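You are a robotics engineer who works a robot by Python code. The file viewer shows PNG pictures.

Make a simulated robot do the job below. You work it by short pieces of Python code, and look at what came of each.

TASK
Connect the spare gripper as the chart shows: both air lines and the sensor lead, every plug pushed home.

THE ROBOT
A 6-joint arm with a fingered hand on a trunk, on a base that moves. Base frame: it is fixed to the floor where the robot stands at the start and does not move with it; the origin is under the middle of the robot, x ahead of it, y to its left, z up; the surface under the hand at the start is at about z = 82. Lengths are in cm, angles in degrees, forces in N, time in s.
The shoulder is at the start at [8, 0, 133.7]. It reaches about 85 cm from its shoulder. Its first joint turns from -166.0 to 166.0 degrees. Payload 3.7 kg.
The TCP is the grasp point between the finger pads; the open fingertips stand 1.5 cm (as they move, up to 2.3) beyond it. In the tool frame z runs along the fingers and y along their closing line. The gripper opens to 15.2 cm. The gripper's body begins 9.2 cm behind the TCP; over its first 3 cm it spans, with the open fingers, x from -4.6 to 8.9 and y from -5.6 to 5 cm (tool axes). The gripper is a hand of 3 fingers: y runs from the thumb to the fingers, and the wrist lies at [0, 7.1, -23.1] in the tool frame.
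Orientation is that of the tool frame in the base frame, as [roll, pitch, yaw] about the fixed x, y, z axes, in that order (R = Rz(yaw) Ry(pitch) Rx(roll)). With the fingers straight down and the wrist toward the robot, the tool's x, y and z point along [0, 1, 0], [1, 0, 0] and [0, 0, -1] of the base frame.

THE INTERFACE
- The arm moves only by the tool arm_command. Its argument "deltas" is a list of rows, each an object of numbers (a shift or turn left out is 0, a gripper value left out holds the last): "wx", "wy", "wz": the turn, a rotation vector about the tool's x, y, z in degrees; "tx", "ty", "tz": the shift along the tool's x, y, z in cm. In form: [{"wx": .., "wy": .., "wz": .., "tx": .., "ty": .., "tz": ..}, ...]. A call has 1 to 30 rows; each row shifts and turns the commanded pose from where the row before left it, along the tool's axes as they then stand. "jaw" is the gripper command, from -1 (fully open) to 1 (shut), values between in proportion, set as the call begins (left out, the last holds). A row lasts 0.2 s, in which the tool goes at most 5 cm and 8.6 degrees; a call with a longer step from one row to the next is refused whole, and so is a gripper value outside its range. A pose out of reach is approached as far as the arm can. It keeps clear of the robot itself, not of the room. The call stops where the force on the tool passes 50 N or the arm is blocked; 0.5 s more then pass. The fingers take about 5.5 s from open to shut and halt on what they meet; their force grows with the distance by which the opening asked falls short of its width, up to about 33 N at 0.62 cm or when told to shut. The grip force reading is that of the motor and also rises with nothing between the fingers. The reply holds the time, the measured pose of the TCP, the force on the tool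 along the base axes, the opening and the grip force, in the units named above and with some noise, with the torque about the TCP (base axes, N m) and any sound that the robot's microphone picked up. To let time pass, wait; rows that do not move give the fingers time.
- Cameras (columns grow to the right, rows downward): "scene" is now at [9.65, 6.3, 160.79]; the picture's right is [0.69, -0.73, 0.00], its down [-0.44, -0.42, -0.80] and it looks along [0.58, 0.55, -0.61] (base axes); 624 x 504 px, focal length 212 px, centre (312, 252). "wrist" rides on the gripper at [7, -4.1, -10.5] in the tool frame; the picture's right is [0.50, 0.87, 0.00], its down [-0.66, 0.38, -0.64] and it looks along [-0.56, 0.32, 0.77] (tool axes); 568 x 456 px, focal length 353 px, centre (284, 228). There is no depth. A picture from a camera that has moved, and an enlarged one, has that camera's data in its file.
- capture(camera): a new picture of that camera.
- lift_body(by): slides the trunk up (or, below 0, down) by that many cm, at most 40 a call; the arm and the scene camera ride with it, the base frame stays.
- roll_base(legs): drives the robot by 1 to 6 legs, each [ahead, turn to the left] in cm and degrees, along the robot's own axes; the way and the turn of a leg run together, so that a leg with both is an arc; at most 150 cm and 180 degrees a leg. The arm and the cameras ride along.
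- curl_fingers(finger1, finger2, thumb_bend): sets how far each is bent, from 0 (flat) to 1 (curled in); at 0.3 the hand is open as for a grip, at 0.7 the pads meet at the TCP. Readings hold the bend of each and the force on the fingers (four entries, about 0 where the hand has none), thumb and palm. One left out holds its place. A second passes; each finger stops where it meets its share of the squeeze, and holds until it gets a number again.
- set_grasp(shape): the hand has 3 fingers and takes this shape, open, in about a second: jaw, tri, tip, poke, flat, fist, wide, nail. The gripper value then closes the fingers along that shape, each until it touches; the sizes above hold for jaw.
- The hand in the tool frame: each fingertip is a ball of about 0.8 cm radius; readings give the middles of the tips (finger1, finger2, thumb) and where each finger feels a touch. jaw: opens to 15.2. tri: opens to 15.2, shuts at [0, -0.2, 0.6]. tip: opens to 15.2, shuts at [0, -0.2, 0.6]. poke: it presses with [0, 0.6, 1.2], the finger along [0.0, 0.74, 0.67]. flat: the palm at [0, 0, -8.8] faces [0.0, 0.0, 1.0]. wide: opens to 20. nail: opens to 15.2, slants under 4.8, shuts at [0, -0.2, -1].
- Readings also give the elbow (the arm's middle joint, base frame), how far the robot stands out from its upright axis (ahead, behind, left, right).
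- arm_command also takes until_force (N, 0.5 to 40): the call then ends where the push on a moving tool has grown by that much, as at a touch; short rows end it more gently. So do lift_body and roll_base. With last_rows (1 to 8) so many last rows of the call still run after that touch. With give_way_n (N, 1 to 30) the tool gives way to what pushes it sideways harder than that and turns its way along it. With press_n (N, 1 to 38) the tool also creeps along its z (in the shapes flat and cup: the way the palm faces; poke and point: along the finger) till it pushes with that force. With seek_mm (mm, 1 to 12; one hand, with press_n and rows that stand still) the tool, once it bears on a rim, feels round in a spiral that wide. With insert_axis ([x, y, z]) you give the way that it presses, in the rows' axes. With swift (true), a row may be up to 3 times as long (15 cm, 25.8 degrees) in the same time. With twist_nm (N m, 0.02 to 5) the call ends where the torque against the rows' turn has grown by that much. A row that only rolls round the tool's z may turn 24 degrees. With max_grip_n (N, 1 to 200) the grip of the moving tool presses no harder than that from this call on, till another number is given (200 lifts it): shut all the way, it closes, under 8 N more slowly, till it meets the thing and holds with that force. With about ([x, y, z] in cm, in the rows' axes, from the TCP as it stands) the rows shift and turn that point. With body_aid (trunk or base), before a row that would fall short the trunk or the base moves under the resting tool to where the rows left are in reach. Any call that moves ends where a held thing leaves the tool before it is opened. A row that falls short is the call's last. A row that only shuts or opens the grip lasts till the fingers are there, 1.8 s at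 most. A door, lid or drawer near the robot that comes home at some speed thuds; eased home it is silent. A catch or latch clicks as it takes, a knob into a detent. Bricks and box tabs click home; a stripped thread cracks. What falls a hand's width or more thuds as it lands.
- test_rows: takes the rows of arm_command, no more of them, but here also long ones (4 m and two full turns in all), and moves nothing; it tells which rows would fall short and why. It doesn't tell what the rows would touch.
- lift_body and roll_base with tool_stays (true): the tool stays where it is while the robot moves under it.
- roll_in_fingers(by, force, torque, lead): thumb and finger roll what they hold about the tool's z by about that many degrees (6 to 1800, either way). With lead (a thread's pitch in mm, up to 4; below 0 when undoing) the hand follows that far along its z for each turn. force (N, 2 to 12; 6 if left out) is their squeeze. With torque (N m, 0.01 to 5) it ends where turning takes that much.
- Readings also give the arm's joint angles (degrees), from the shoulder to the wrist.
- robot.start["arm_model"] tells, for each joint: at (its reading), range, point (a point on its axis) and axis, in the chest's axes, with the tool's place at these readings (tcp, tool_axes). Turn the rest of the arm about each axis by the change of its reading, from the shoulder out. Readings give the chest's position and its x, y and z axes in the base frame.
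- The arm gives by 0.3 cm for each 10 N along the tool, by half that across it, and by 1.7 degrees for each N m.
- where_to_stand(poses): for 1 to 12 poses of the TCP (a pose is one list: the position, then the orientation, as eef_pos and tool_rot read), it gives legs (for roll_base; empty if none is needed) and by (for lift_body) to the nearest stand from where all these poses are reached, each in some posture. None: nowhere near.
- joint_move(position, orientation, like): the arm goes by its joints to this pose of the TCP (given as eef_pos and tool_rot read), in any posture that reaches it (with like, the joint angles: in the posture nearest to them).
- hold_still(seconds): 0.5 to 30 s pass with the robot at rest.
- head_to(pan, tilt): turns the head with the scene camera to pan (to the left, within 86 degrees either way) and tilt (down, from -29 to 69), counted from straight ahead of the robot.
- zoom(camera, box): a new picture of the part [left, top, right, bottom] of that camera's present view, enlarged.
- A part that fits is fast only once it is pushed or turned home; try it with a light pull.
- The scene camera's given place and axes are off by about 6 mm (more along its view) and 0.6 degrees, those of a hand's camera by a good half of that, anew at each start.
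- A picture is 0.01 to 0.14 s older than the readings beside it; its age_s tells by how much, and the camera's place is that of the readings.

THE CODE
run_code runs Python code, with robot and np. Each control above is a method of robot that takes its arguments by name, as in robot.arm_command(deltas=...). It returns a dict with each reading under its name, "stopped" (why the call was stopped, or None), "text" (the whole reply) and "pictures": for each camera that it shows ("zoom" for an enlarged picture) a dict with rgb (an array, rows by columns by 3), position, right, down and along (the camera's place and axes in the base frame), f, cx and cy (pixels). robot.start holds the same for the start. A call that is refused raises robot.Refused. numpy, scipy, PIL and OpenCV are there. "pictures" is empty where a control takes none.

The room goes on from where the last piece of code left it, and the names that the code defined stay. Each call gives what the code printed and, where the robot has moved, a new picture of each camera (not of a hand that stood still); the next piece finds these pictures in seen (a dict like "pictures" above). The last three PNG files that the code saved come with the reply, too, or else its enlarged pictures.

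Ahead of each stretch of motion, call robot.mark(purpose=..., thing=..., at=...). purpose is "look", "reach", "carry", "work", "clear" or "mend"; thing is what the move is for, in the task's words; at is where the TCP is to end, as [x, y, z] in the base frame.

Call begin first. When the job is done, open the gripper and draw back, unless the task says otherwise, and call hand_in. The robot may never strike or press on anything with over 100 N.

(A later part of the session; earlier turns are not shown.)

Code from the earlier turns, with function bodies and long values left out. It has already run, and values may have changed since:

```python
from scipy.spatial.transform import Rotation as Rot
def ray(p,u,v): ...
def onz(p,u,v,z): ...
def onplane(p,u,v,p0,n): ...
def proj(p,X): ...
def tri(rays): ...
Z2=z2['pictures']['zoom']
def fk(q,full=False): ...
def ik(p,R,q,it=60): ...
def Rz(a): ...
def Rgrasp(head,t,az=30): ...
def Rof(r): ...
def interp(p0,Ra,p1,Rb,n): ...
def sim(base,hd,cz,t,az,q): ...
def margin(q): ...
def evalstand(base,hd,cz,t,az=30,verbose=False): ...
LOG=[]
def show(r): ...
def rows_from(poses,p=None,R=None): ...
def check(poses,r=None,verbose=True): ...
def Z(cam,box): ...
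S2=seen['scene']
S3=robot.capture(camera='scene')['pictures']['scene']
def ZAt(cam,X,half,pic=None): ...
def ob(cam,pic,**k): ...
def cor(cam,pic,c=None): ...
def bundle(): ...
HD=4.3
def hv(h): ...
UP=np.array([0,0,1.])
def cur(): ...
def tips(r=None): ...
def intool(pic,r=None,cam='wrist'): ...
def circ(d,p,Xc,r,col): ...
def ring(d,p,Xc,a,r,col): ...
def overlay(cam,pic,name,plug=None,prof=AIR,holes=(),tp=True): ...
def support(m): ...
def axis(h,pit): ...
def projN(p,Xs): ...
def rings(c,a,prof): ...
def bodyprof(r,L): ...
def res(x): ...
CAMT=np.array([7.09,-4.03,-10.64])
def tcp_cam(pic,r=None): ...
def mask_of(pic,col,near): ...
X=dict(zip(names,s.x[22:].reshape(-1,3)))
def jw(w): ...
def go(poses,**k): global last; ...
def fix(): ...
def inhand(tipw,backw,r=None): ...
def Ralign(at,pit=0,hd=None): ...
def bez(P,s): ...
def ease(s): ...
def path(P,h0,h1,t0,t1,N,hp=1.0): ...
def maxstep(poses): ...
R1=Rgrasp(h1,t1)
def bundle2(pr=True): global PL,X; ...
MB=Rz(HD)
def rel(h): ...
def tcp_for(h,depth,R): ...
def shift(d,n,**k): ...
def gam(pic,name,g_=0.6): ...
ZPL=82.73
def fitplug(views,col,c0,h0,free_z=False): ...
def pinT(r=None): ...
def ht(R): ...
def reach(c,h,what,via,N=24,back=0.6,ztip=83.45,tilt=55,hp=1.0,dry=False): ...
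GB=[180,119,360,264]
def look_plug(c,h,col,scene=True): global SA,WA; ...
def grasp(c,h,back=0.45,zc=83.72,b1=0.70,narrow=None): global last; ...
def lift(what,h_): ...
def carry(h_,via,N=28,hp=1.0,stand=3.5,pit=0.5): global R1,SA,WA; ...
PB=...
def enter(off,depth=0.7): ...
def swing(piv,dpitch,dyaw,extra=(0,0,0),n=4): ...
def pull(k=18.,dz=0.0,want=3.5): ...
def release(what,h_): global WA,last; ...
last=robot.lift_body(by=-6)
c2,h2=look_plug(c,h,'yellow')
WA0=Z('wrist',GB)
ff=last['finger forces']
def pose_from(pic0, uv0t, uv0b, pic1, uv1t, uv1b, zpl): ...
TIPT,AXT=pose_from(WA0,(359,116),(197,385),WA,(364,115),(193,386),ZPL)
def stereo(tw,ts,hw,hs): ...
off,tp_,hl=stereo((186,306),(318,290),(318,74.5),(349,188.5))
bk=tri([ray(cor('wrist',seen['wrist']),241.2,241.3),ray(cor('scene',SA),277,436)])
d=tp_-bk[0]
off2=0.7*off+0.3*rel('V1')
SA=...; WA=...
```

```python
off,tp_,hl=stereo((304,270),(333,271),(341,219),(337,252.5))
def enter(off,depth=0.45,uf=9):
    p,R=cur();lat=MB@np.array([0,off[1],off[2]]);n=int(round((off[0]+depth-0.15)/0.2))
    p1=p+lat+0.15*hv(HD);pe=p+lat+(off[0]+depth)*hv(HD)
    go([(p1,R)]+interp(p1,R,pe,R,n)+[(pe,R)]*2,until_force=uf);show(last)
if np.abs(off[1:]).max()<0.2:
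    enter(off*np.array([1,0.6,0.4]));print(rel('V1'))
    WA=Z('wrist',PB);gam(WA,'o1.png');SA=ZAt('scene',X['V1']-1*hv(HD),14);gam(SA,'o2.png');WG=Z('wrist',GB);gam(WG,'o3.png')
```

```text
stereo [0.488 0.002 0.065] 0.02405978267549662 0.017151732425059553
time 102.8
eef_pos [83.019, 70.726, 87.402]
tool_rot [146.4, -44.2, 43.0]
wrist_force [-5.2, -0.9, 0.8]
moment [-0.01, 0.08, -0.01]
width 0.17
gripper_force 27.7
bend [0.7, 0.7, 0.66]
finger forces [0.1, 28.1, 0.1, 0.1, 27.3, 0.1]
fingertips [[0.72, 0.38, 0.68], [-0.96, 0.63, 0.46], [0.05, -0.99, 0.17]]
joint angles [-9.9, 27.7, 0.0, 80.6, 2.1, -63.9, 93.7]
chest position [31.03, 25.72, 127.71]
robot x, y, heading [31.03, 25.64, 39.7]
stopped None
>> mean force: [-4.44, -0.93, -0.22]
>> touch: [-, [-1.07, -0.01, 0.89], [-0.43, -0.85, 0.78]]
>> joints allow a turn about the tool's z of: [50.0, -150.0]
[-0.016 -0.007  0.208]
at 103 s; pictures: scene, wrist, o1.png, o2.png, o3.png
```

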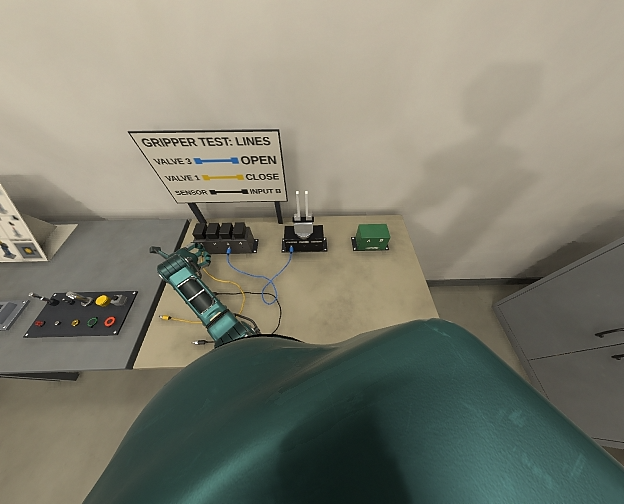

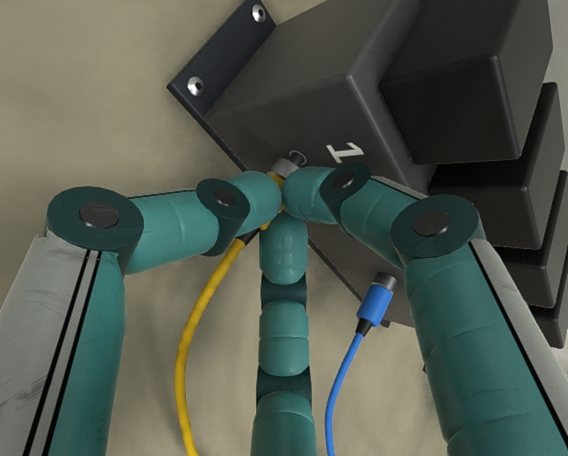

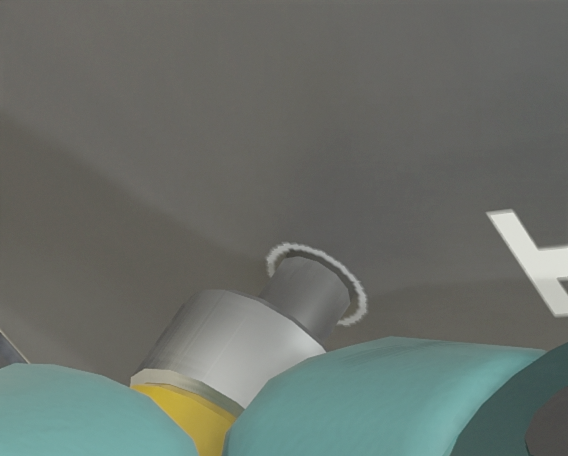

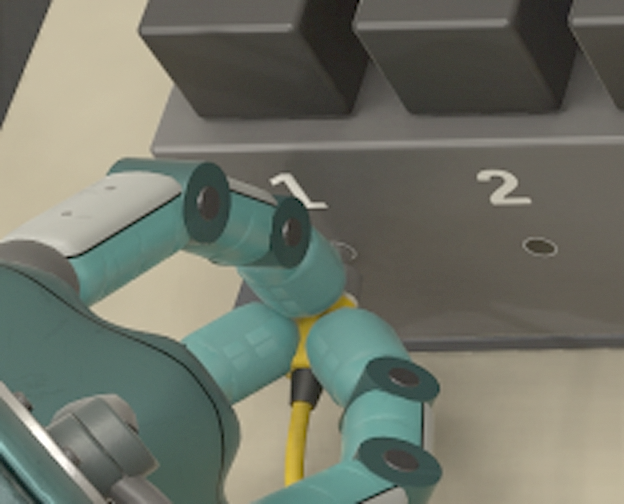

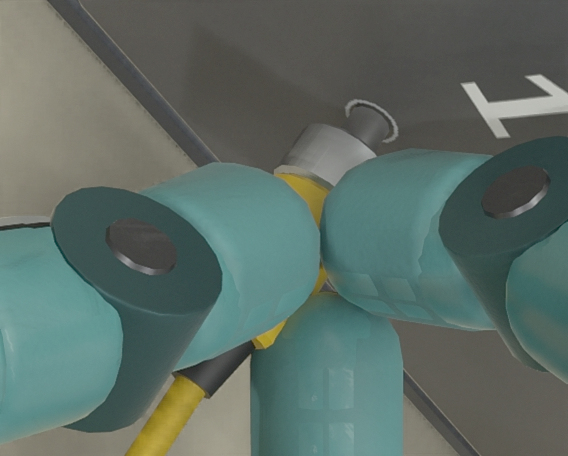

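```python
def backoff(bw,bs,hw,hs):
    cg=cor('wrist',WG);cs=cor('scene',SA)
    bk=tri([ray(cg,*bw),ray(cs,*bs)]);hl=tri([ray(cg,*hw),ray(cs,*hs)]);o_=MB.T@(hl[0]-bk[0]);print('hole-back',o_,bk[1][0],hl[1][0]);return o_,hl[0]
o_,hl=backoff((190,387),(301,405),(372,121),(339,250.5))
def push(o_,piv,dx=1.25,dz=0.2,uf=18):
    dp=np.degrees(np.arctan2(o_[2],o_[0]));dy=-np.degrees(np.arctan2(o_[1],o_[0]));print('level by',dp,dy)
    p,R=cur();poses=[]
    for s in (0.5,1):
        Q=MB@Rot.from_euler('yz',[dp*s,dy*s],degrees=True).as_matrix()@MB.T;poses.append((piv+Q@(p-piv),Q@R))
    p1,R1_=poses[-1];pe=p1+MB@np.array([dx,0,dz])
    go(poses+[(p1+MB@np.array([dx*s,0,dz*min(1,1.5*s)]),R1_) for s in np.arange(1,9)/8]+[(pe,R1_)]*2,until_force=uf);show(last)
push(o_,hl);print(ht(cur()[1]),rel('V1'))
WA=Z('wrist',PB);gam(WA,'o1.png');SA=ZAt('scene',X['V1']-1*hv(HD),14);gam(SA,'o2.png');WG=Z('wrist',GB);gam(WG,'o3.png')
```

```text
hole-back [4.197 0.032 0.328] 0.06369908082504154 0.06779366695979165
level by 4.468651276645299 -0.43266948873181893
time 106.2
eef_pos [83.745, 70.857, 87.778]
tool_rot [150.6, -39.9, 39.4]
wrist_force [-15.7, -2.1, 0.2]
moment [-0.01, 0.19, 0.01]
width 0.16
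gripper_force 28.1
bend [0.7, 0.7, 0.66]
finger forces [0.0, 28.6, 0.1, 0.0, 27.6, 0.1]
fingertips [[0.72, 0.38, 0.68], [-0.96, 0.63, 0.46], [0.05, -0.99, 0.17]]
joint angles [-8.0, 31.8, 0.0, 77.1, 5.8, -68.2, 94.0]
chest position [30.88, 25.52, 127.85]
robot x, y, heading [31.02, 25.64, 39.7]
stopped None
>> mean force: [-14.74, -1.24, 0.07]
>> touch: [-, [-0.99, 0.13, 0.92], [-0.39, -0.93, 0.8]]
>> joints allow a turn about the tool's z of: [60.0, -110.0]
>> heard: snap
(np.float64(-1.8971651796501856), np.float64(48.05900977797465)) [-0.638 -0.042  0.094]
at 107 s; pictures: scene, wrist, o1.png, o2.png, o3.png
```

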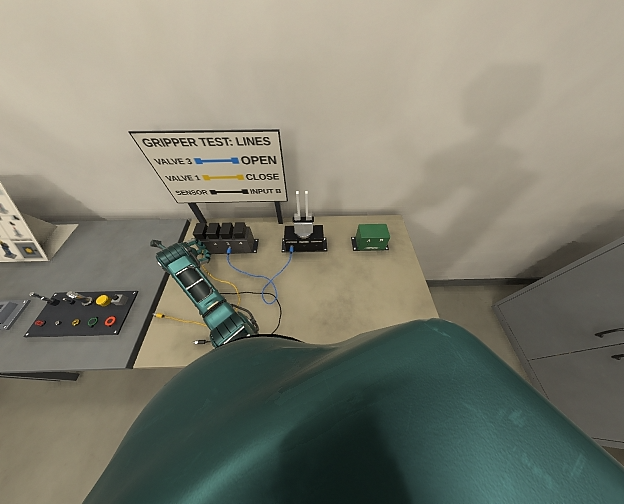

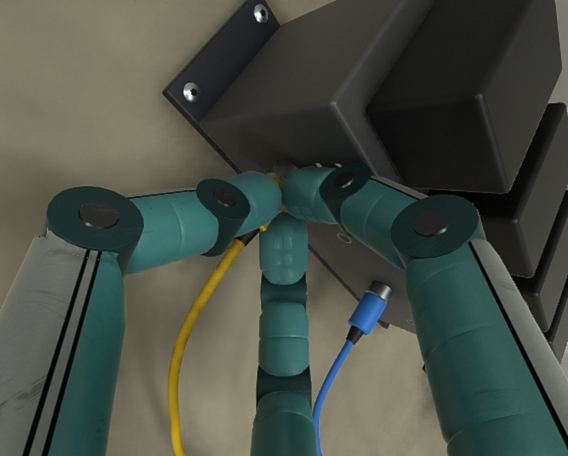

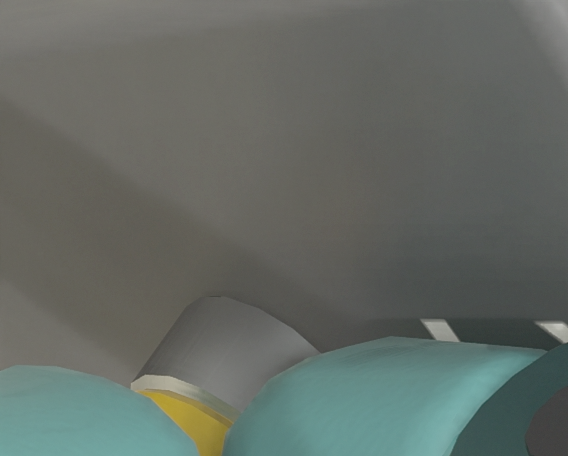

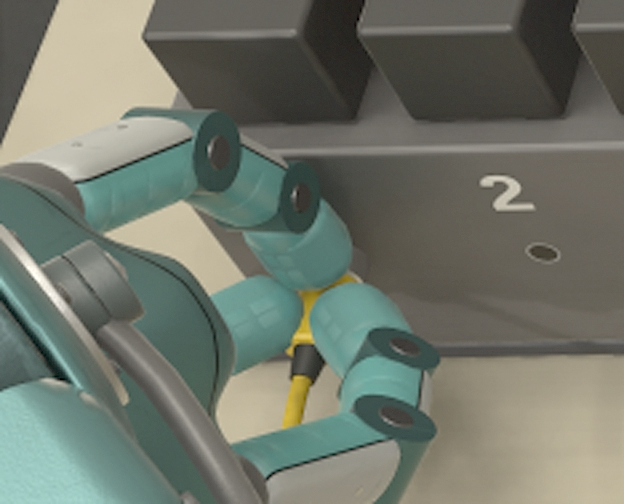

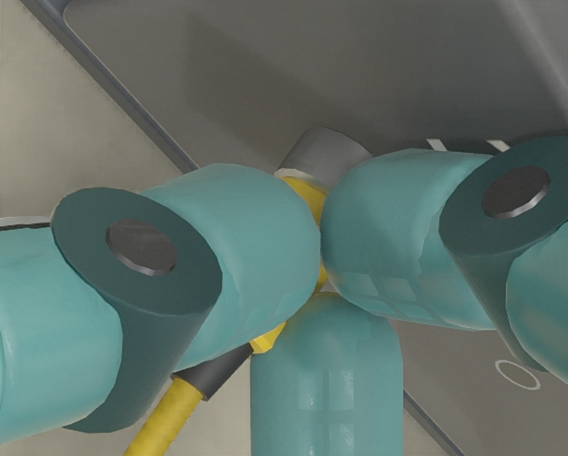

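```python
SY=Z('scene',[120,275,270,365]);print(robot.capture(camera='scene')['text'])
```

```text
taken
at 108 s; pictures: 280_zoom.png
```

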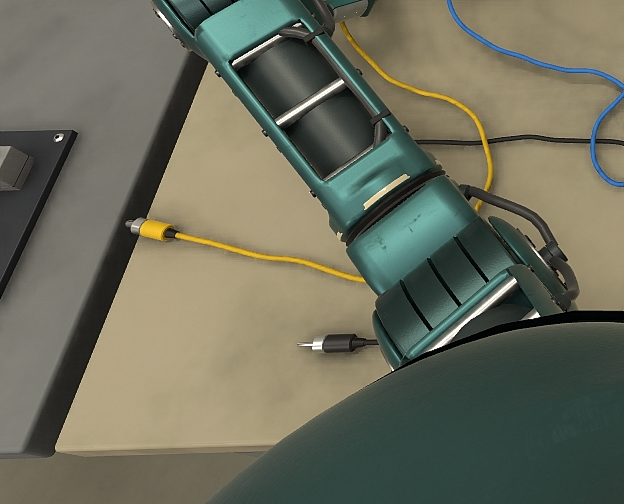

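```python
def go0(poses,**k):
    global last
    last=robot.arm_command(deltas=rows_from(poses),**k);LOG.append(last);return last
p,R=cur();pe=p+MB@np.array([-1.2,0,-0.12])
go0(interp(p,R,pe,R,3)+[(pe,R)]*3);print('pull',last['mean force'],last.get('heard'),last['eef_pos'])
p,R=cur()
robot.mark(purpose='clear',thing='yellow air line plug in valve 1',at=[float(x) for x in p+MB@np.array([-1.5,0,10.5])])
last=robot.curl_fingers(finger2=0.63,thumb_bend=0.63)
p,R=cur()
go0([(p+MB@np.array(d),R) for d in [(-0.5,0,0.5),(-1.5,0,1.8)]]);print(last['time'],last['wrist_force'],last.get('heard'),list(last['pictures']))
PV1=last['pictures']
last=robot.lift_body(by=9);show(last)
SY2=Z('scene',[140,280,240,360])
print('gray corner',tri([ray(cor('scene',SY),27,455),ray(cor('scene',S2),322,332)]))
print('gray far corner',tri([ray(cor('scene',Z2),304,35),ray(cor('scene',S2),452,315),ray(cor('scene',S3),193,229)]))
print('tan edge',onz(cor('scene',SY),56,450,82.06),onz(cor('scene',SY),207,66,82.06),'plug',onz(cor('scene',SY),153,229.5,ZPL))
```

```text
pull [4.03, 1.35, -2.13] None [83.58, 70.76, 87.86]
111.2 [0.2, 0.3, -0.4] None []
time 112.9
eef_pos [81.99, 70.54, 98.57]
tool_rot [150.0, -40.6, 39.6]
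wrist_force [0.2, -0.5, -0.5]
moment [0.0, -0.02, 0.04]
width 1.19
gripper_force 0.0
bend [0.7, 0.63, 0.63]
finger forces [0.0, 0.0, 0.0, 0.0, 0.0, 0.0]
fingertips [[0.72, 0.38, 0.68], [-1.93, 1.12, 0.61], [0.04, -2.19, 0.62]]
joint angles [-9.9, 29.4, 0.0, 85.3, 3.7, -73.1, 96.3]
chest position [31.13, 25.71, 136.73]
robot x, y, heading [31.03, 25.64, 39.7]
stopped None
gray corner (array([46.543, 95.598, 65.705]), [np.float64(0.7386080167397936), np.float64(0.7386080167397658)])
gray far corner (array([103.1  ,  86.283,  82.972]), [np.float64(0.10722540802766056), np.float64(0.12391376344079388), np.float64(0.17185876179532916)])
tan edge [45.223 80.6   82.06 ] [75.811 82.979 82.06 ] plug [60.764 80.487 82.73 ]
at 113 s; pictures: scene, wrist, 286_zoom.png
```

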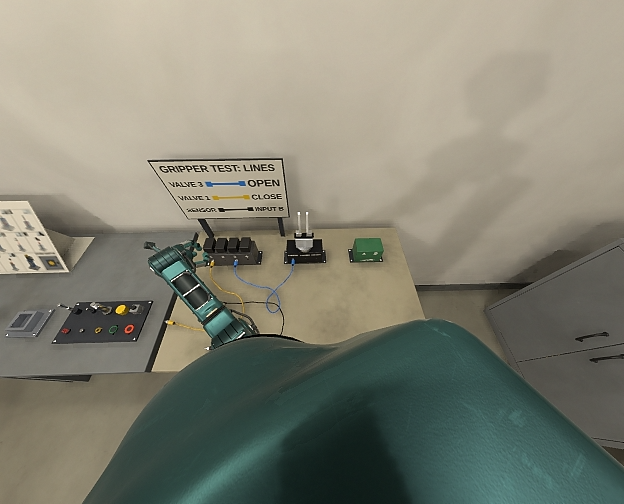

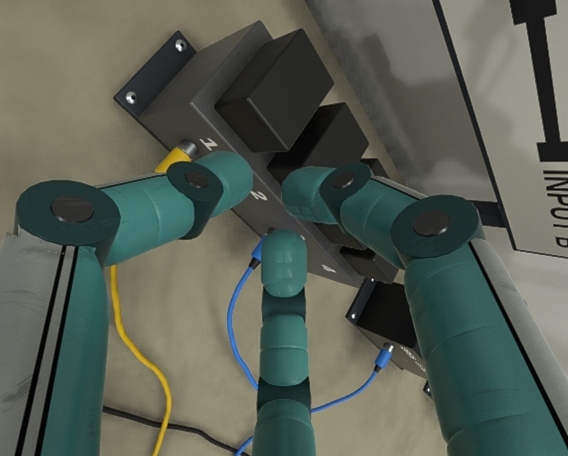

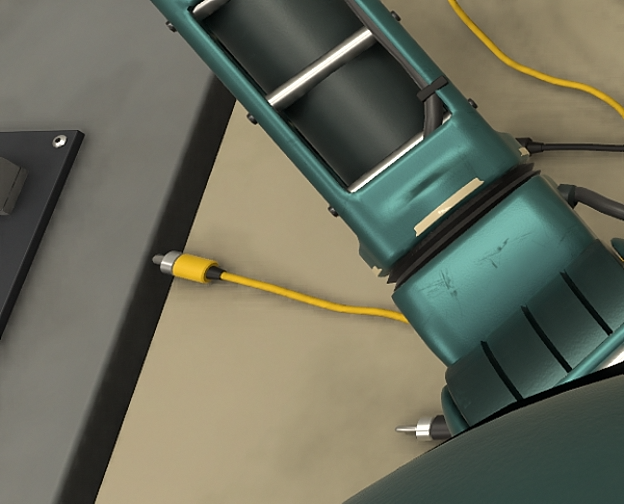

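```python
fix()
cs=cor('scene',SY2);a_=onz(cs,222,275,ZPL);b_=onz(cs,159,260,ZPL);h=np.degrees(np.arctan2(*(b_-a_)[1::-1]));c=a_+1.82*hv(h);print(c,h,np.linalg.norm(b_-a_))
def reach(c,h,what,via,N=24,back=0.45,z=84.7,tilt=55,hp=1.0,dry=False,w=2.7):
    R=Rgrasp(h,tilt);g=c-back*hv(h);pe=np.array([g[0],g[1],z])
    p,R0_=cur();h0,t0=ht(R0_)
    poses=path([p]+[np.array(v,float) for v in via]+[pe+UP*7,pe+UP*2.2],h0,h,t0,tilt,N,hp)+[(pe+UP*z,R) for z in (1.4,0.7,0.25,0)]
    t=robot.test_rows(deltas=rows_from(poses))['text'];print(maxstep(poses),t)
    if dry or not t.startswith('every'):
        check(poses);return False
    robot.mark(purpose='reach',thing=what,at=[float(x) for x in pe-UP*0.8])
    go(poses,jaw=jw(w));show(last);print(tips());return True
if reach(c,h,'second yellow air line plug',[(72,73,97)],N=17):
    c2,h2=look_plug(c,h,'yellow',scene=False);print(Rz(h2).T@(c2-cur()[0]))
```

```text
[60.846 80.482 82.73 ] 80.40882619725649 4.124393999972023
(np.float64(6.070334583865304), np.float64(2.3005893983667565)) every row is in reach
fingertips at the last pose, as now bent (base frame): [[60.8, 80.9, 85.2], [62.5, 79.5, 83.7], [58.7, 80.1, 83.7]]
time 117.3
eef_pos [60.722, 80.104, 84.878]
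tool_rot [144.3, -45.2, 125.8]
wrist_force [0.2, 0.1, 0.0]
moment [0.02, -0.03, 0.01]
width 2.74
gripper_force 0.2
bend [0.63, 0.63, 0.63]
finger forces [0.1, 0.0, 0.0, 0.0, 0.0, 0.0]
fingertips [[1.88, 1.08, 0.63], [-1.93, 1.12, 0.61], [0.04, -2.19, 0.62]]
joint angles [-10.4, 20.5, 0.0, 66.5, 45.3, -82.1, 7.9]
chest position [31.11, 25.7, 136.73]
robot x, y, heading [31.03, 25.64, 39.7]
stopped None
>> joints allow a turn about the tool's z of: [140.0, -180.0]
[[61.006 81.838 86.296]
 [62.61  79.65  83.62 ]
 [58.817 80.323 83.651]]
fit [60.72  80.407 79.62  82.73 ] rms 1.5696102065433648
plug rel tips (fwd,left,up) [ 0.414  0.069 -0.906] heading 79.62046576189681 (np.float64(80.43884662860606), np.float64(55.09469319938449))
[ 0.298  0.056 -2.148]
at 117 s; pictures: scene, wrist, o1.png
```

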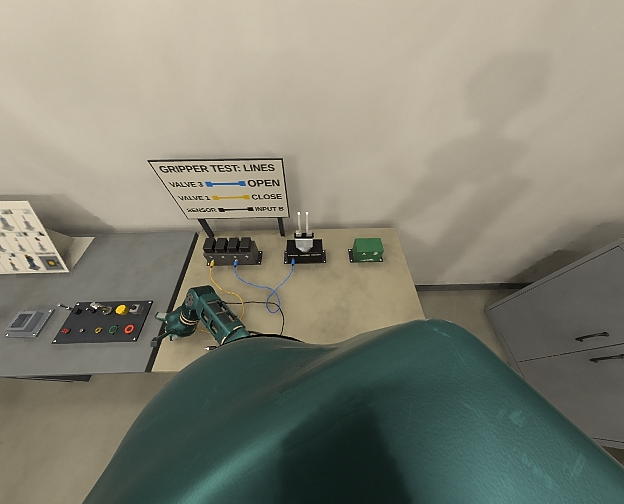

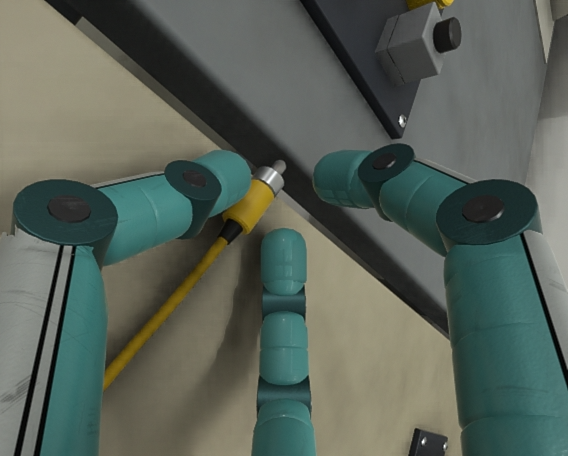

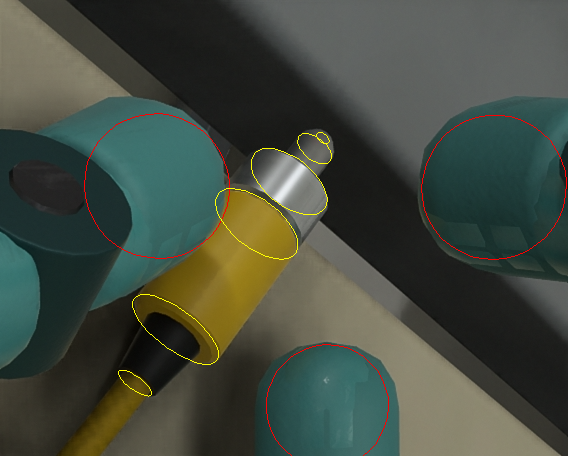

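```python
grasp(c2,80.0,zc=83.64,narrow=2.3,b1=0.705)
WA0=Z('wrist',GB);gam(WA0,'o1.png',1)
ff=last['finger forces']
if ff[1]>20 and ff[4]>20 and ff[0]<3:
    robot.mark(purpose='carry',thing='second yellow air line plug to CLOSE',at=[float(x) for x in X['CLOSE']-6.3*hv(HD)+UP*1.2])
    p,R=cur();go([(p+UP*z-hv(80)*b_,R) for z,b_ in ((0.4,0.05),(1.0,0.35),(1.8,0.8),(2.8,1.4),(3.8,2.2))]);show(last)
WA=Z('wrist',GB);SA=ZAt('scene',tips()[1:].mean(0),20);gam(WA,'o2.png',1);gam(SA,'o3.png',1)
```

```text
down [0.0, 0.2, 1.7] [0.0, 0.6, 0.1, 0.0, 1.0, 0.0] [82.689 82.81 ] [ 0.442 -0.012 -1.208]
shut [0.1, 0.2, 4.56] [30.5, 26.7, 0.1, 0.0, 31.1, 0.1] [[0.04, -0.02, -0.16], [-0.98, 0.63, 0.51], [0.0, -0.99, 0.4]]
time 120.7
eef_pos [60.674, 80.031, 83.87]
tool_rot [144.1, -45.3, 125.8]
wrist_force [0.5, 0.6, 5.6]
moment [-0.02, -0.04, -0.01]
width 0.13
gripper_force 32.6
bend [0.7, 0.69, 0.67]
finger forces [0.0, 32.0, 0.1, 0.1, 32.9, 0.0]
fingertips [[0.74, 0.39, 0.64], [-0.98, 0.63, 0.51], [0.04, -0.93, 0.36]]
joint angles [-10.4, 20.9, 0.0, 63.4, 45.7, -80.1, 5.9]
chest position [31.14, 25.58, 136.53]
robot x, y, heading [31.03, 25.64, 39.7]
stopped None
>> mean force: [0.53, 0.45, 5.6]
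>> touch: [-, [-1.01, 0.12, 0.87], [-0.47, -0.95, 0.68]]
[[60.81  81.025 84.192]
 [61.716 79.971 83.143]
 [59.87  80.219 83.31 ]]
time 122.3
eef_pos [60.309, 77.775, 87.499]
tool_rot [144.2, -45.2, 125.9]
wrist_force [0.9, 0.7, -0.5]
moment [0.0, 0.0, 0.03]
width 0.13
gripper_force 30.2
bend [0.7, 0.69, 0.67]
finger forces [0.0, 30.1, 0.0, 0.0, 30.4, 0.0]
fingertips [[0.74, 0.39, 0.64], [-0.98, 0.63, 0.51], [0.04, -0.93, 0.36]]
joint angles [-8.7, 16.2, 0.0, 78.7, 44.9, -88.9, 12.3]
chest position [31.18, 25.59, 136.77]
robot x, y, heading [31.03, 25.64, 39.7]
stopped None
>> touch: [-, [-1.0, 0.11, 0.86], [-0.43, -0.97, 0.78]]
>> joints allow a turn about the tool's z of: [150.0, -190.0]
at 122 s; pictures: scene, wrist, o1.png, o2.png, o3.png
```

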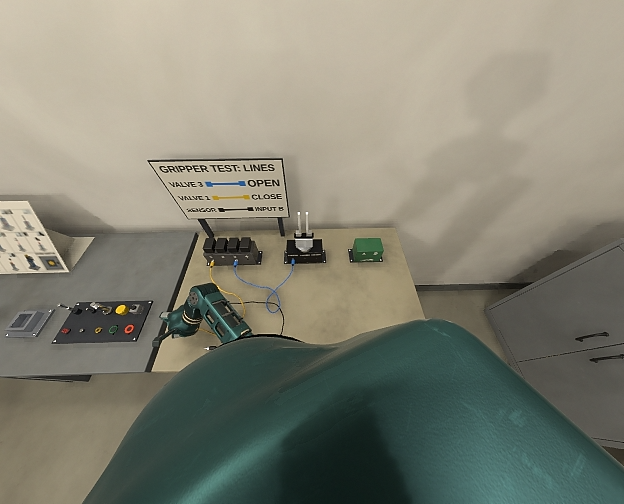

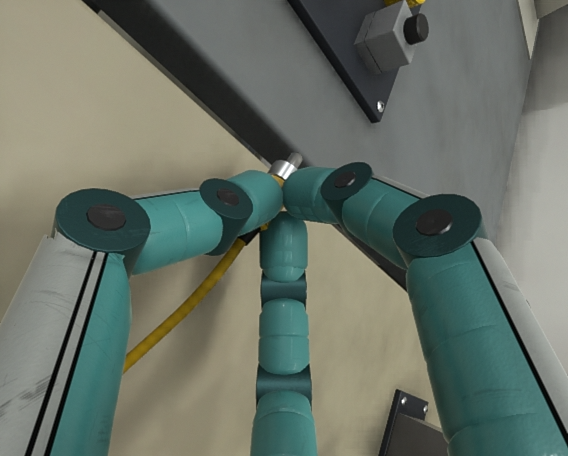

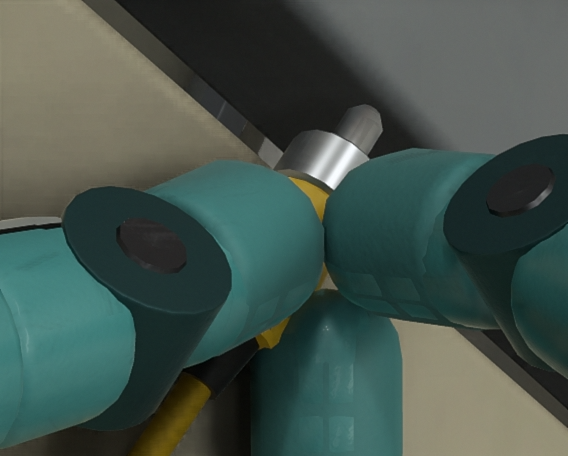

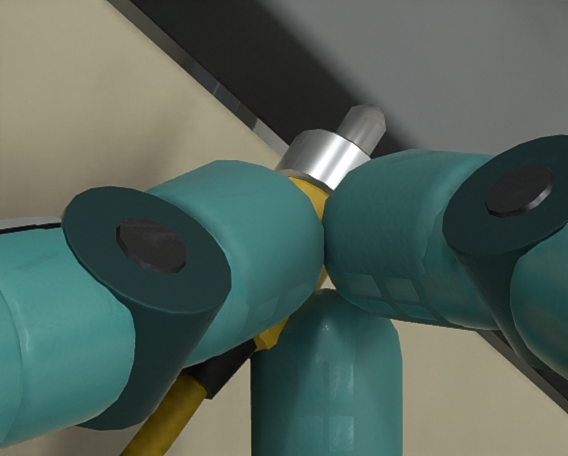

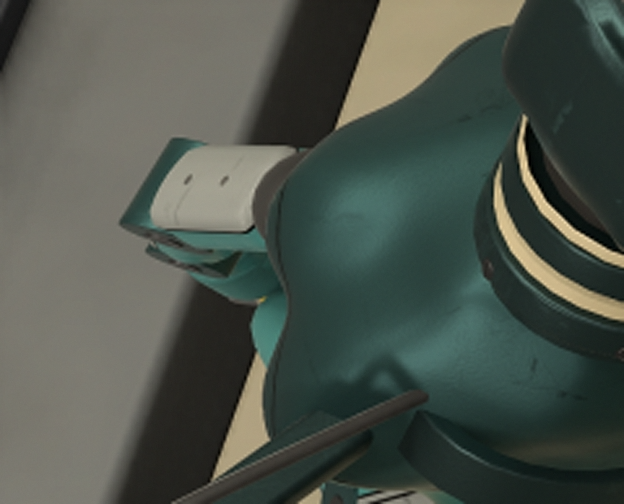

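```python
TIPT,AXT=pose_from(WA0,(362,125),(197,384),WA,(365,124),(194,386),ZPL);print(TIPT,AXT,Ralign(AXT))
carry('CLOSE',[(60,66,101),(60,42,101),(72,31,90)],N=30,hp=1.4,pit=-1)
```

```text
len 4.23897090104721
len 4.2847318979668945 [60.522 80.607 86.378]
[0.804 0.118 2.996] [0.535 0.241 0.81 ] [ 0.938 54.199]
[82.297 32.394 87.717] (np.float64(3.7683178297544386), np.float64(2.7061320767320454)) every row is in reach
fingertips at the last pose, as now bent (base frame): [[83.3, 32.4, 88.1], [82.3, 31.3, 87.0], [82.2, 33.2, 87.1]]
time 128.6
eef_pos [82.239, 32.301, 87.629]
tool_rot [146.3, -43.7, 44.8]
wrist_force [0.3, -0.8, -0.3]
moment [-0.02, -0.01, 0.03]
width 0.12
gripper_force 30.2
bend [0.7, 0.69, 0.67]
finger forces [0.0, 29.9, 0.0, 0.0, 30.0, 0.1]
fingertips [[0.74, 0.39, 0.64], [-0.98, 0.63, 0.51], [0.04, -0.93, 0.36]]
joint angles [49.0, -1.2, 0.0, 103.0, 39.1, -81.0, 34.1]
chest position [31.2, 25.57, 136.77]
robot x, y, heading [31.03, 25.64, 39.7]
stopped None
>> touch: [-, [-0.97, 0.07, 0.88], [-0.38, -0.91, 0.79]]
>> joints allow a turn about the tool's z of: [100.0, -230.0]
[3.568 0.092 0.097]
at 129 s; pictures: scene, wrist, 310_zoom.png, 312_zoom.png
```

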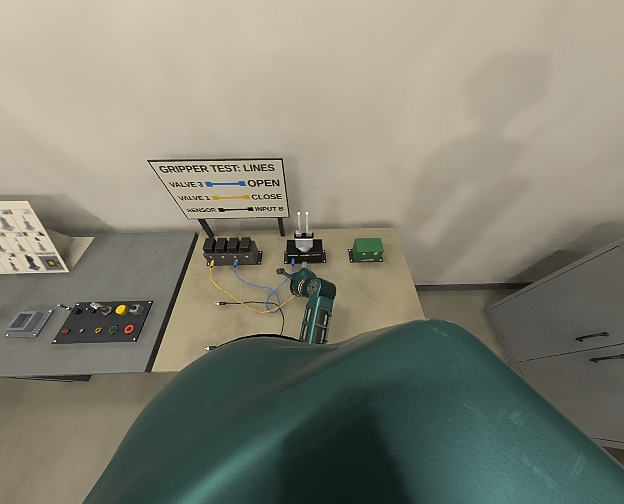

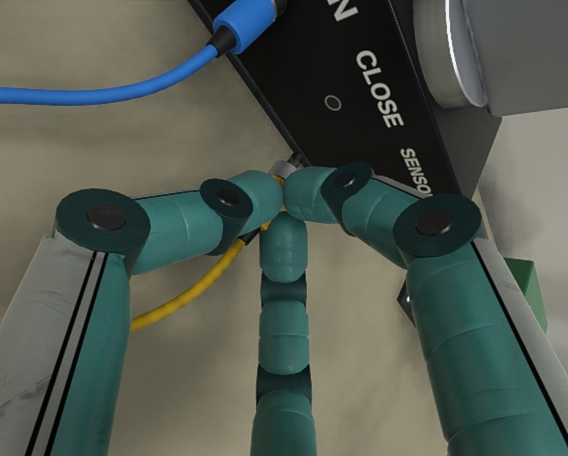

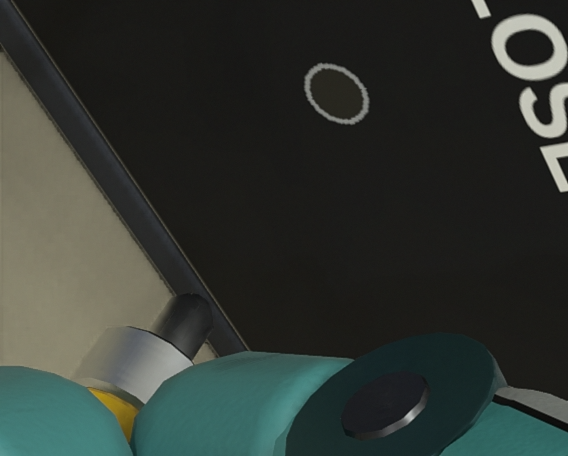

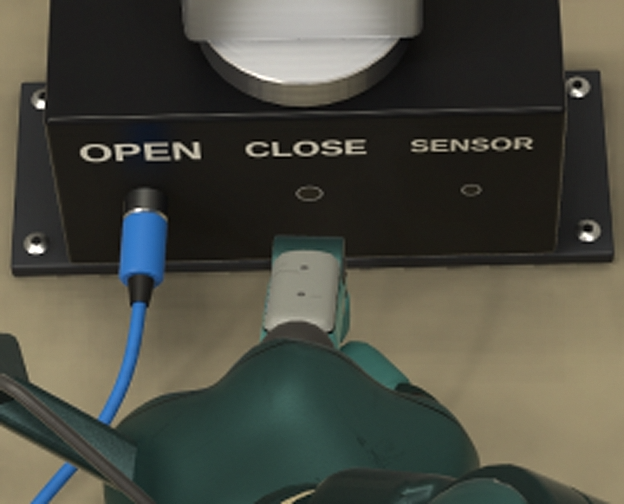

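```python
ob('wrist',WA,CLOSE=(337,94));ob('scene',SA,CLOSE=(309.5,193.7),SENS=(471,189.7))
hl=tri([ray(cor('wrist',WA),337,94),ray(cor('scene',SA),309.5,193.7)]);p,R=cur();off=MB.T@(hl[0]-p-R@TIPT);print(hl,off,proj(cor('wrist',WA),p+R@TIPT))
def mono(h_,tw,hw,pic=None):
    cw=cor('wrist',pic or WA);p,R=cur();o,d=ray(cw,*tw);t=o+d*((p+R@TIPT-o)@d);o,d=ray(cw,*hw);hh=o+d*((X[h_]-o)@d)
    return MB.T@(hh-t)
m=mono('CLOSE',(186,317),(337,94));print(m)
off2=(off+m)/2
if np.abs(off-m).max()<0.25:
    robot.mark(purpose='work',thing='yellow air line plug into CLOSE',at=[float(x) for x in tcp_for('CLOSE',0.7,R1)])
    shift(off2-np.array([0.6,0,0]),6,until_force=4);show(last);print(rel('CLOSE'),last['raw'])
    WA=Z('wrist',PB);gam(WA,'o1.png',0.5);SA=ZAt('scene',X['CLOSE']-1*hv(HD),14);gam(SA,'o2.png')
```

```text
(array([88.594, 32.957, 86.473]), [np.float64(0.06632354112291569), np.float64(0.06632354112293065)]) [3.526 0.05  0.043] [186.97  317.515]
[3.465 0.016 0.032]
time 130.2
eef_pos [85.292, 32.51, 87.716]
tool_rot [146.4, -43.8, 44.9]
wrist_force [0.1, -0.5, 1.1]
moment [0.02, 0.02, 0.03]
width 0.12
gripper_force 29.9
bend [0.7, 0.69, 0.67]
finger forces [0.1, 29.8, 0.0, 0.0, 30.1, 0.1]
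fingertips [[0.74, 0.39, 0.64], [-0.98, 0.63, 0.51], [0.04, -0.93, 0.36]]
joint angles [47.8, 3.7, 0.0, 97.5, 38.8, -79.8, 34.5]
chest position [31.19, 25.57, 136.77]
robot x, y, heading [31.03, 25.64, 39.7]
stopped None
>> touch: [-, [-0.98, 0.05, 0.94], [-0.36, -0.86, 0.88]]
>> joints allow a turn about the tool's z of: [100.0, -230.0]
[0.508 0.102 0.009] [85.15, 32.56, 87.62]
at 130 s; pictures: scene, wrist, o1.png, o2.png
```

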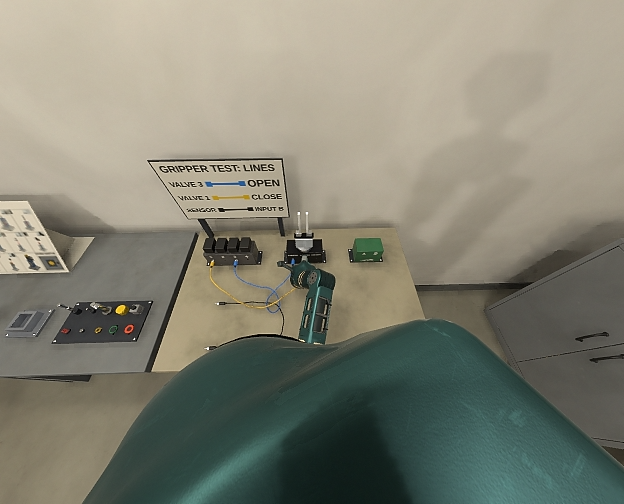

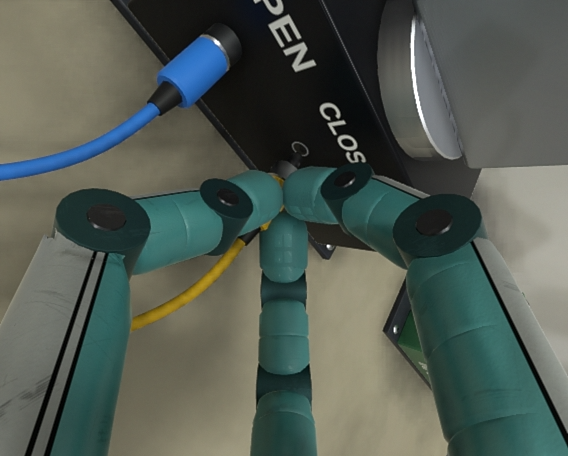

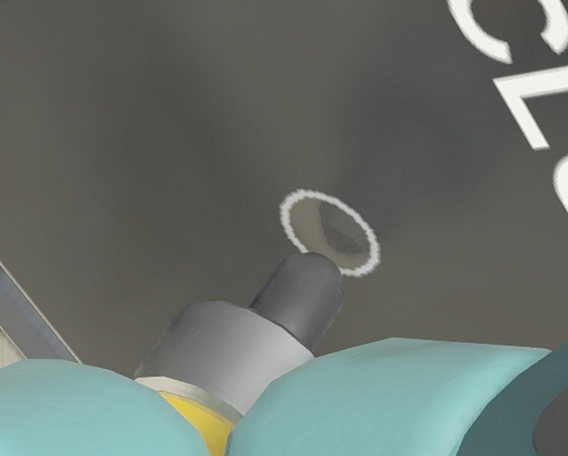

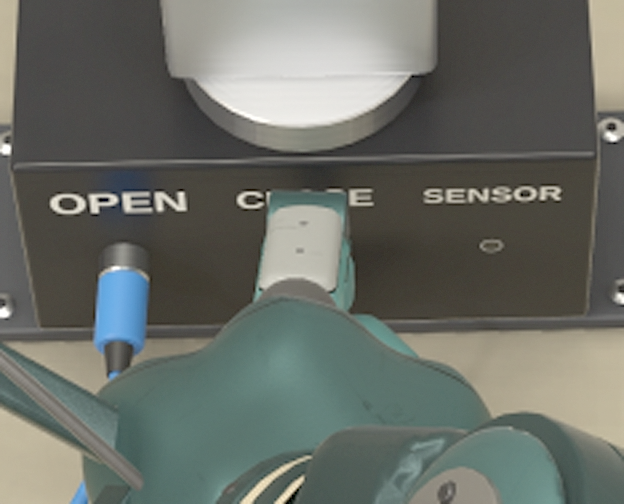

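```python
ob('wrist',WA,CLOSE=(330,233))
m=mono('CLOSE',(304,288),(330,233));print(m)
if np.abs(m[1:]).max()<0.2:
    enter(m+np.array([0,0,0.04]));print(rel('CLOSE'),last['raw'])
    WA=Z('wrist',PB);gam(WA,'o1.png',0.5);WG=Z('wrist',GB);gam(WG,'o3.png')
```

```text
[ 0.467  0.073 -0.007]
time 131.8
eef_pos [85.786, 32.68, 87.727]
tool_rot [146.5, -43.5, 44.9]
wrist_force [-4.7, -0.6, -0.3]
moment [0.02, 0.03, -0.05]
width 0.12
gripper_force 30.0
bend [0.7, 0.69, 0.67]
finger forces [0.0, 29.7, 0.1, 0.0, 30.0, 0.0]
fingertips [[0.74, 0.39, 0.64], [-0.98, 0.63, 0.51], [0.04, -0.93, 0.36]]
joint angles [47.4, 4.7, 0.0, 96.2, 38.6, -79.6, 34.9]
chest position [31.08, 25.63, 136.64]
robot x, y, heading [31.03, 25.64, 39.7]
stopped None
>> mean force: [-4.76, -0.21, -0.49]
>> touch: [-, [-1.02, 0.08, 0.92], [-0.36, -0.84, 0.83]]
>> joints allow a turn about the tool's z of: [100.0, -230.0]
[ 0.009 -0.031  0.012] [85.76, 32.73, 87.78]
at 132 s; pictures: scene, wrist, o1.png, o3.png
```

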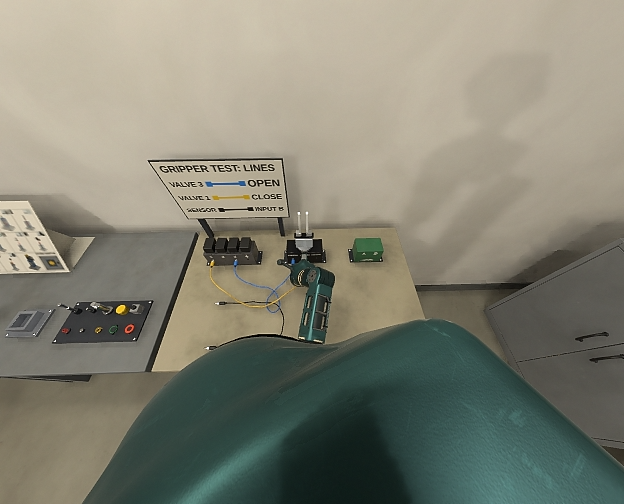

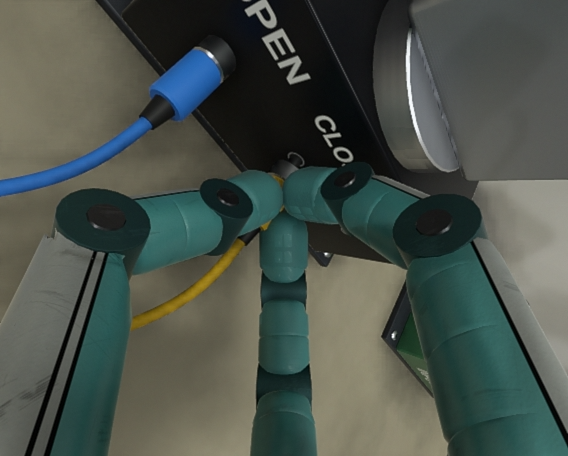

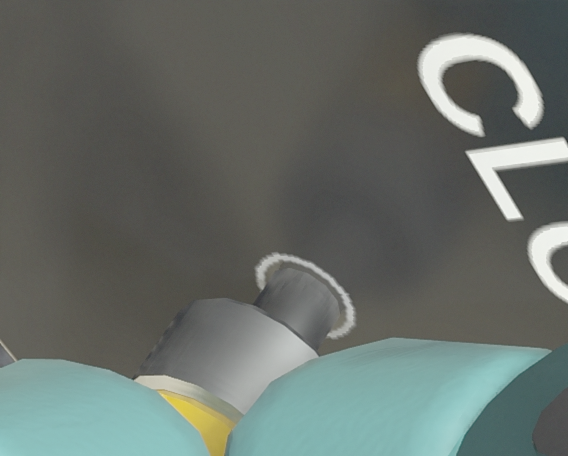

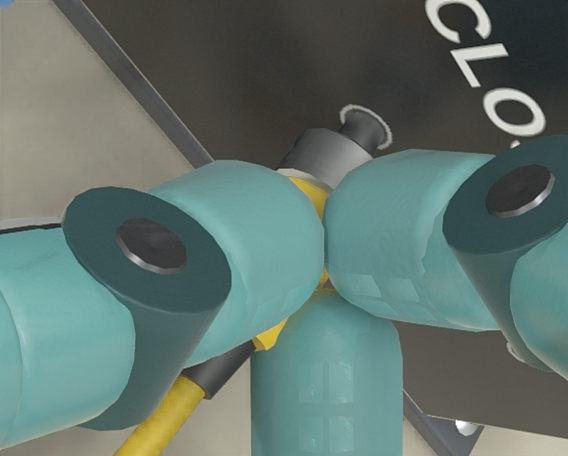

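```python
p,R=cur();pe=p+MB@np.array([1.25,0,0.02])
go(interp(p,R,pe,R,8)+[(pe,R)]*2,until_force=18);show(last);print(ht(cur()[1]),rel('CLOSE'))
WA=Z('wrist',PB);gam(WA,'o1.png',0.5)
```

```text
time 134.0
eef_pos [86.471, 32.753, 87.702]
tool_rot [147.1, -43.0, 44.3]
wrist_force [-14.7, -0.2, 0.9]
moment [-0.03, 0.2, 0.0]
width 0.07
gripper_force 31.5
bend [0.7, 0.69, 0.67]
finger forces [0.1, 31.6, 0.0, 0.0, 31.5, 0.1]
fingertips [[0.74, 0.39, 0.64], [-0.98, 0.63, 0.51], [0.03, -0.94, 0.3]]
joint angles [47.0, 6.4, 0.0, 94.4, 38.3, -79.7, 35.5]
chest position [30.84, 25.6, 136.73]
robot x, y, heading [31.02, 25.64, 39.7]
stopped None
>> mean force: [-14.74, -1.16, 0.75]
>> touch: [-, [-0.97, 0.15, 0.87], [-0.39, -0.9, 0.79]]
>> joints allow a turn about the tool's z of: [100.0, -230.0]
>> heard: snap
(np.float64(0.811639694465116), np.float64(52.11641570692551)) [-0.666 -0.043  0.07 ]
at 134 s; pictures: scene, wrist, o1.png
```

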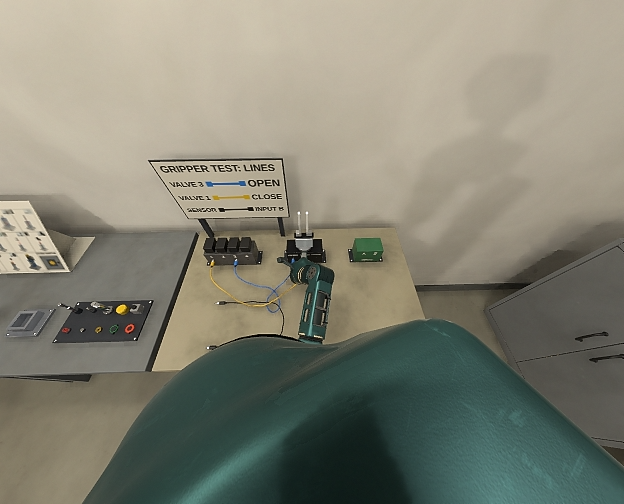

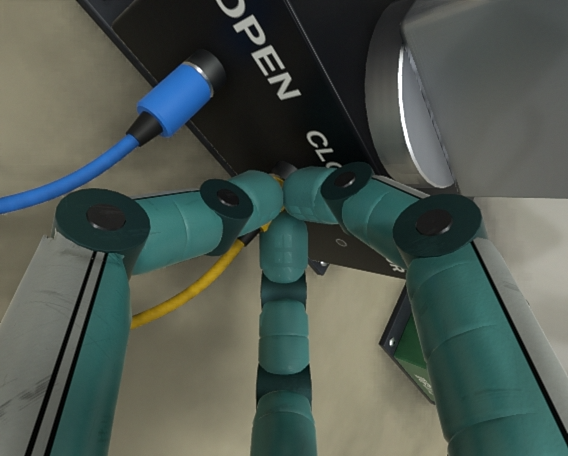

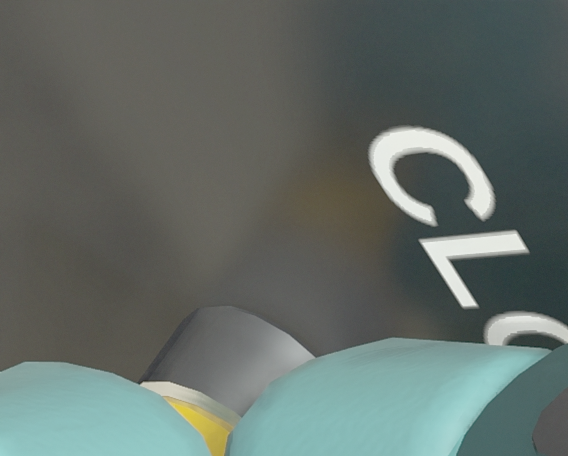

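```python
WS=ZAt('wrist',X['SENS'],47);gam(WS,'o0.png');ob('wrist',seen['wrist'],SENS=(342,243))
f=pull(k=15.5,dz=-0.03)
if f>1.5:
    release('yellow air line plug in CLOSE','CLOSE')
    SB=Z('scene',[190,245,330,358]);gam(SB,'o3.png',1)
    SK=ZAt('scene',[68.5,62,82.6],22);gam(SK,'o4.png',1)
```

```text
pull [ 2.315  2.112 -0.34 ] None
[[0.74, 0.34, 0.65], [-1.98, 1.05, 0.6], [-0.05, -2.17, 0.58]] [0.1, 0.0, 0.1, 0.0, 0.0, 0.1] None
time 137.8
eef_pos [83.311, 32.602, 91.709]
tool_rot [146.3, -43.7, 44.9]
wrist_force [0.4, -0.1, 0.4]
moment [0.01, 0.0, -0.02]
width 1.15
gripper_force 0.1
bend [0.7, 0.63, 0.63]
finger forces [0.0, 0.0, 0.1, 0.0, 0.0, 0.0]
fingertips [[0.74, 0.34, 0.65], [-1.98, 1.05, 0.6], [-0.05, -2.17, 0.58]]
joint angles [48.4, 1.5, 0.0, 109.0, 38.3, -87.4, 40.0]
chest position [31.16, 25.57, 136.65]
robot x, y, heading [31.03, 25.65, 39.7]
stopped None
>> joints allow a turn about the tool's z of: [110.0, -240.0]
at 138 s; pictures: scene, wrist, o2.png, o3.png, o4.png
```

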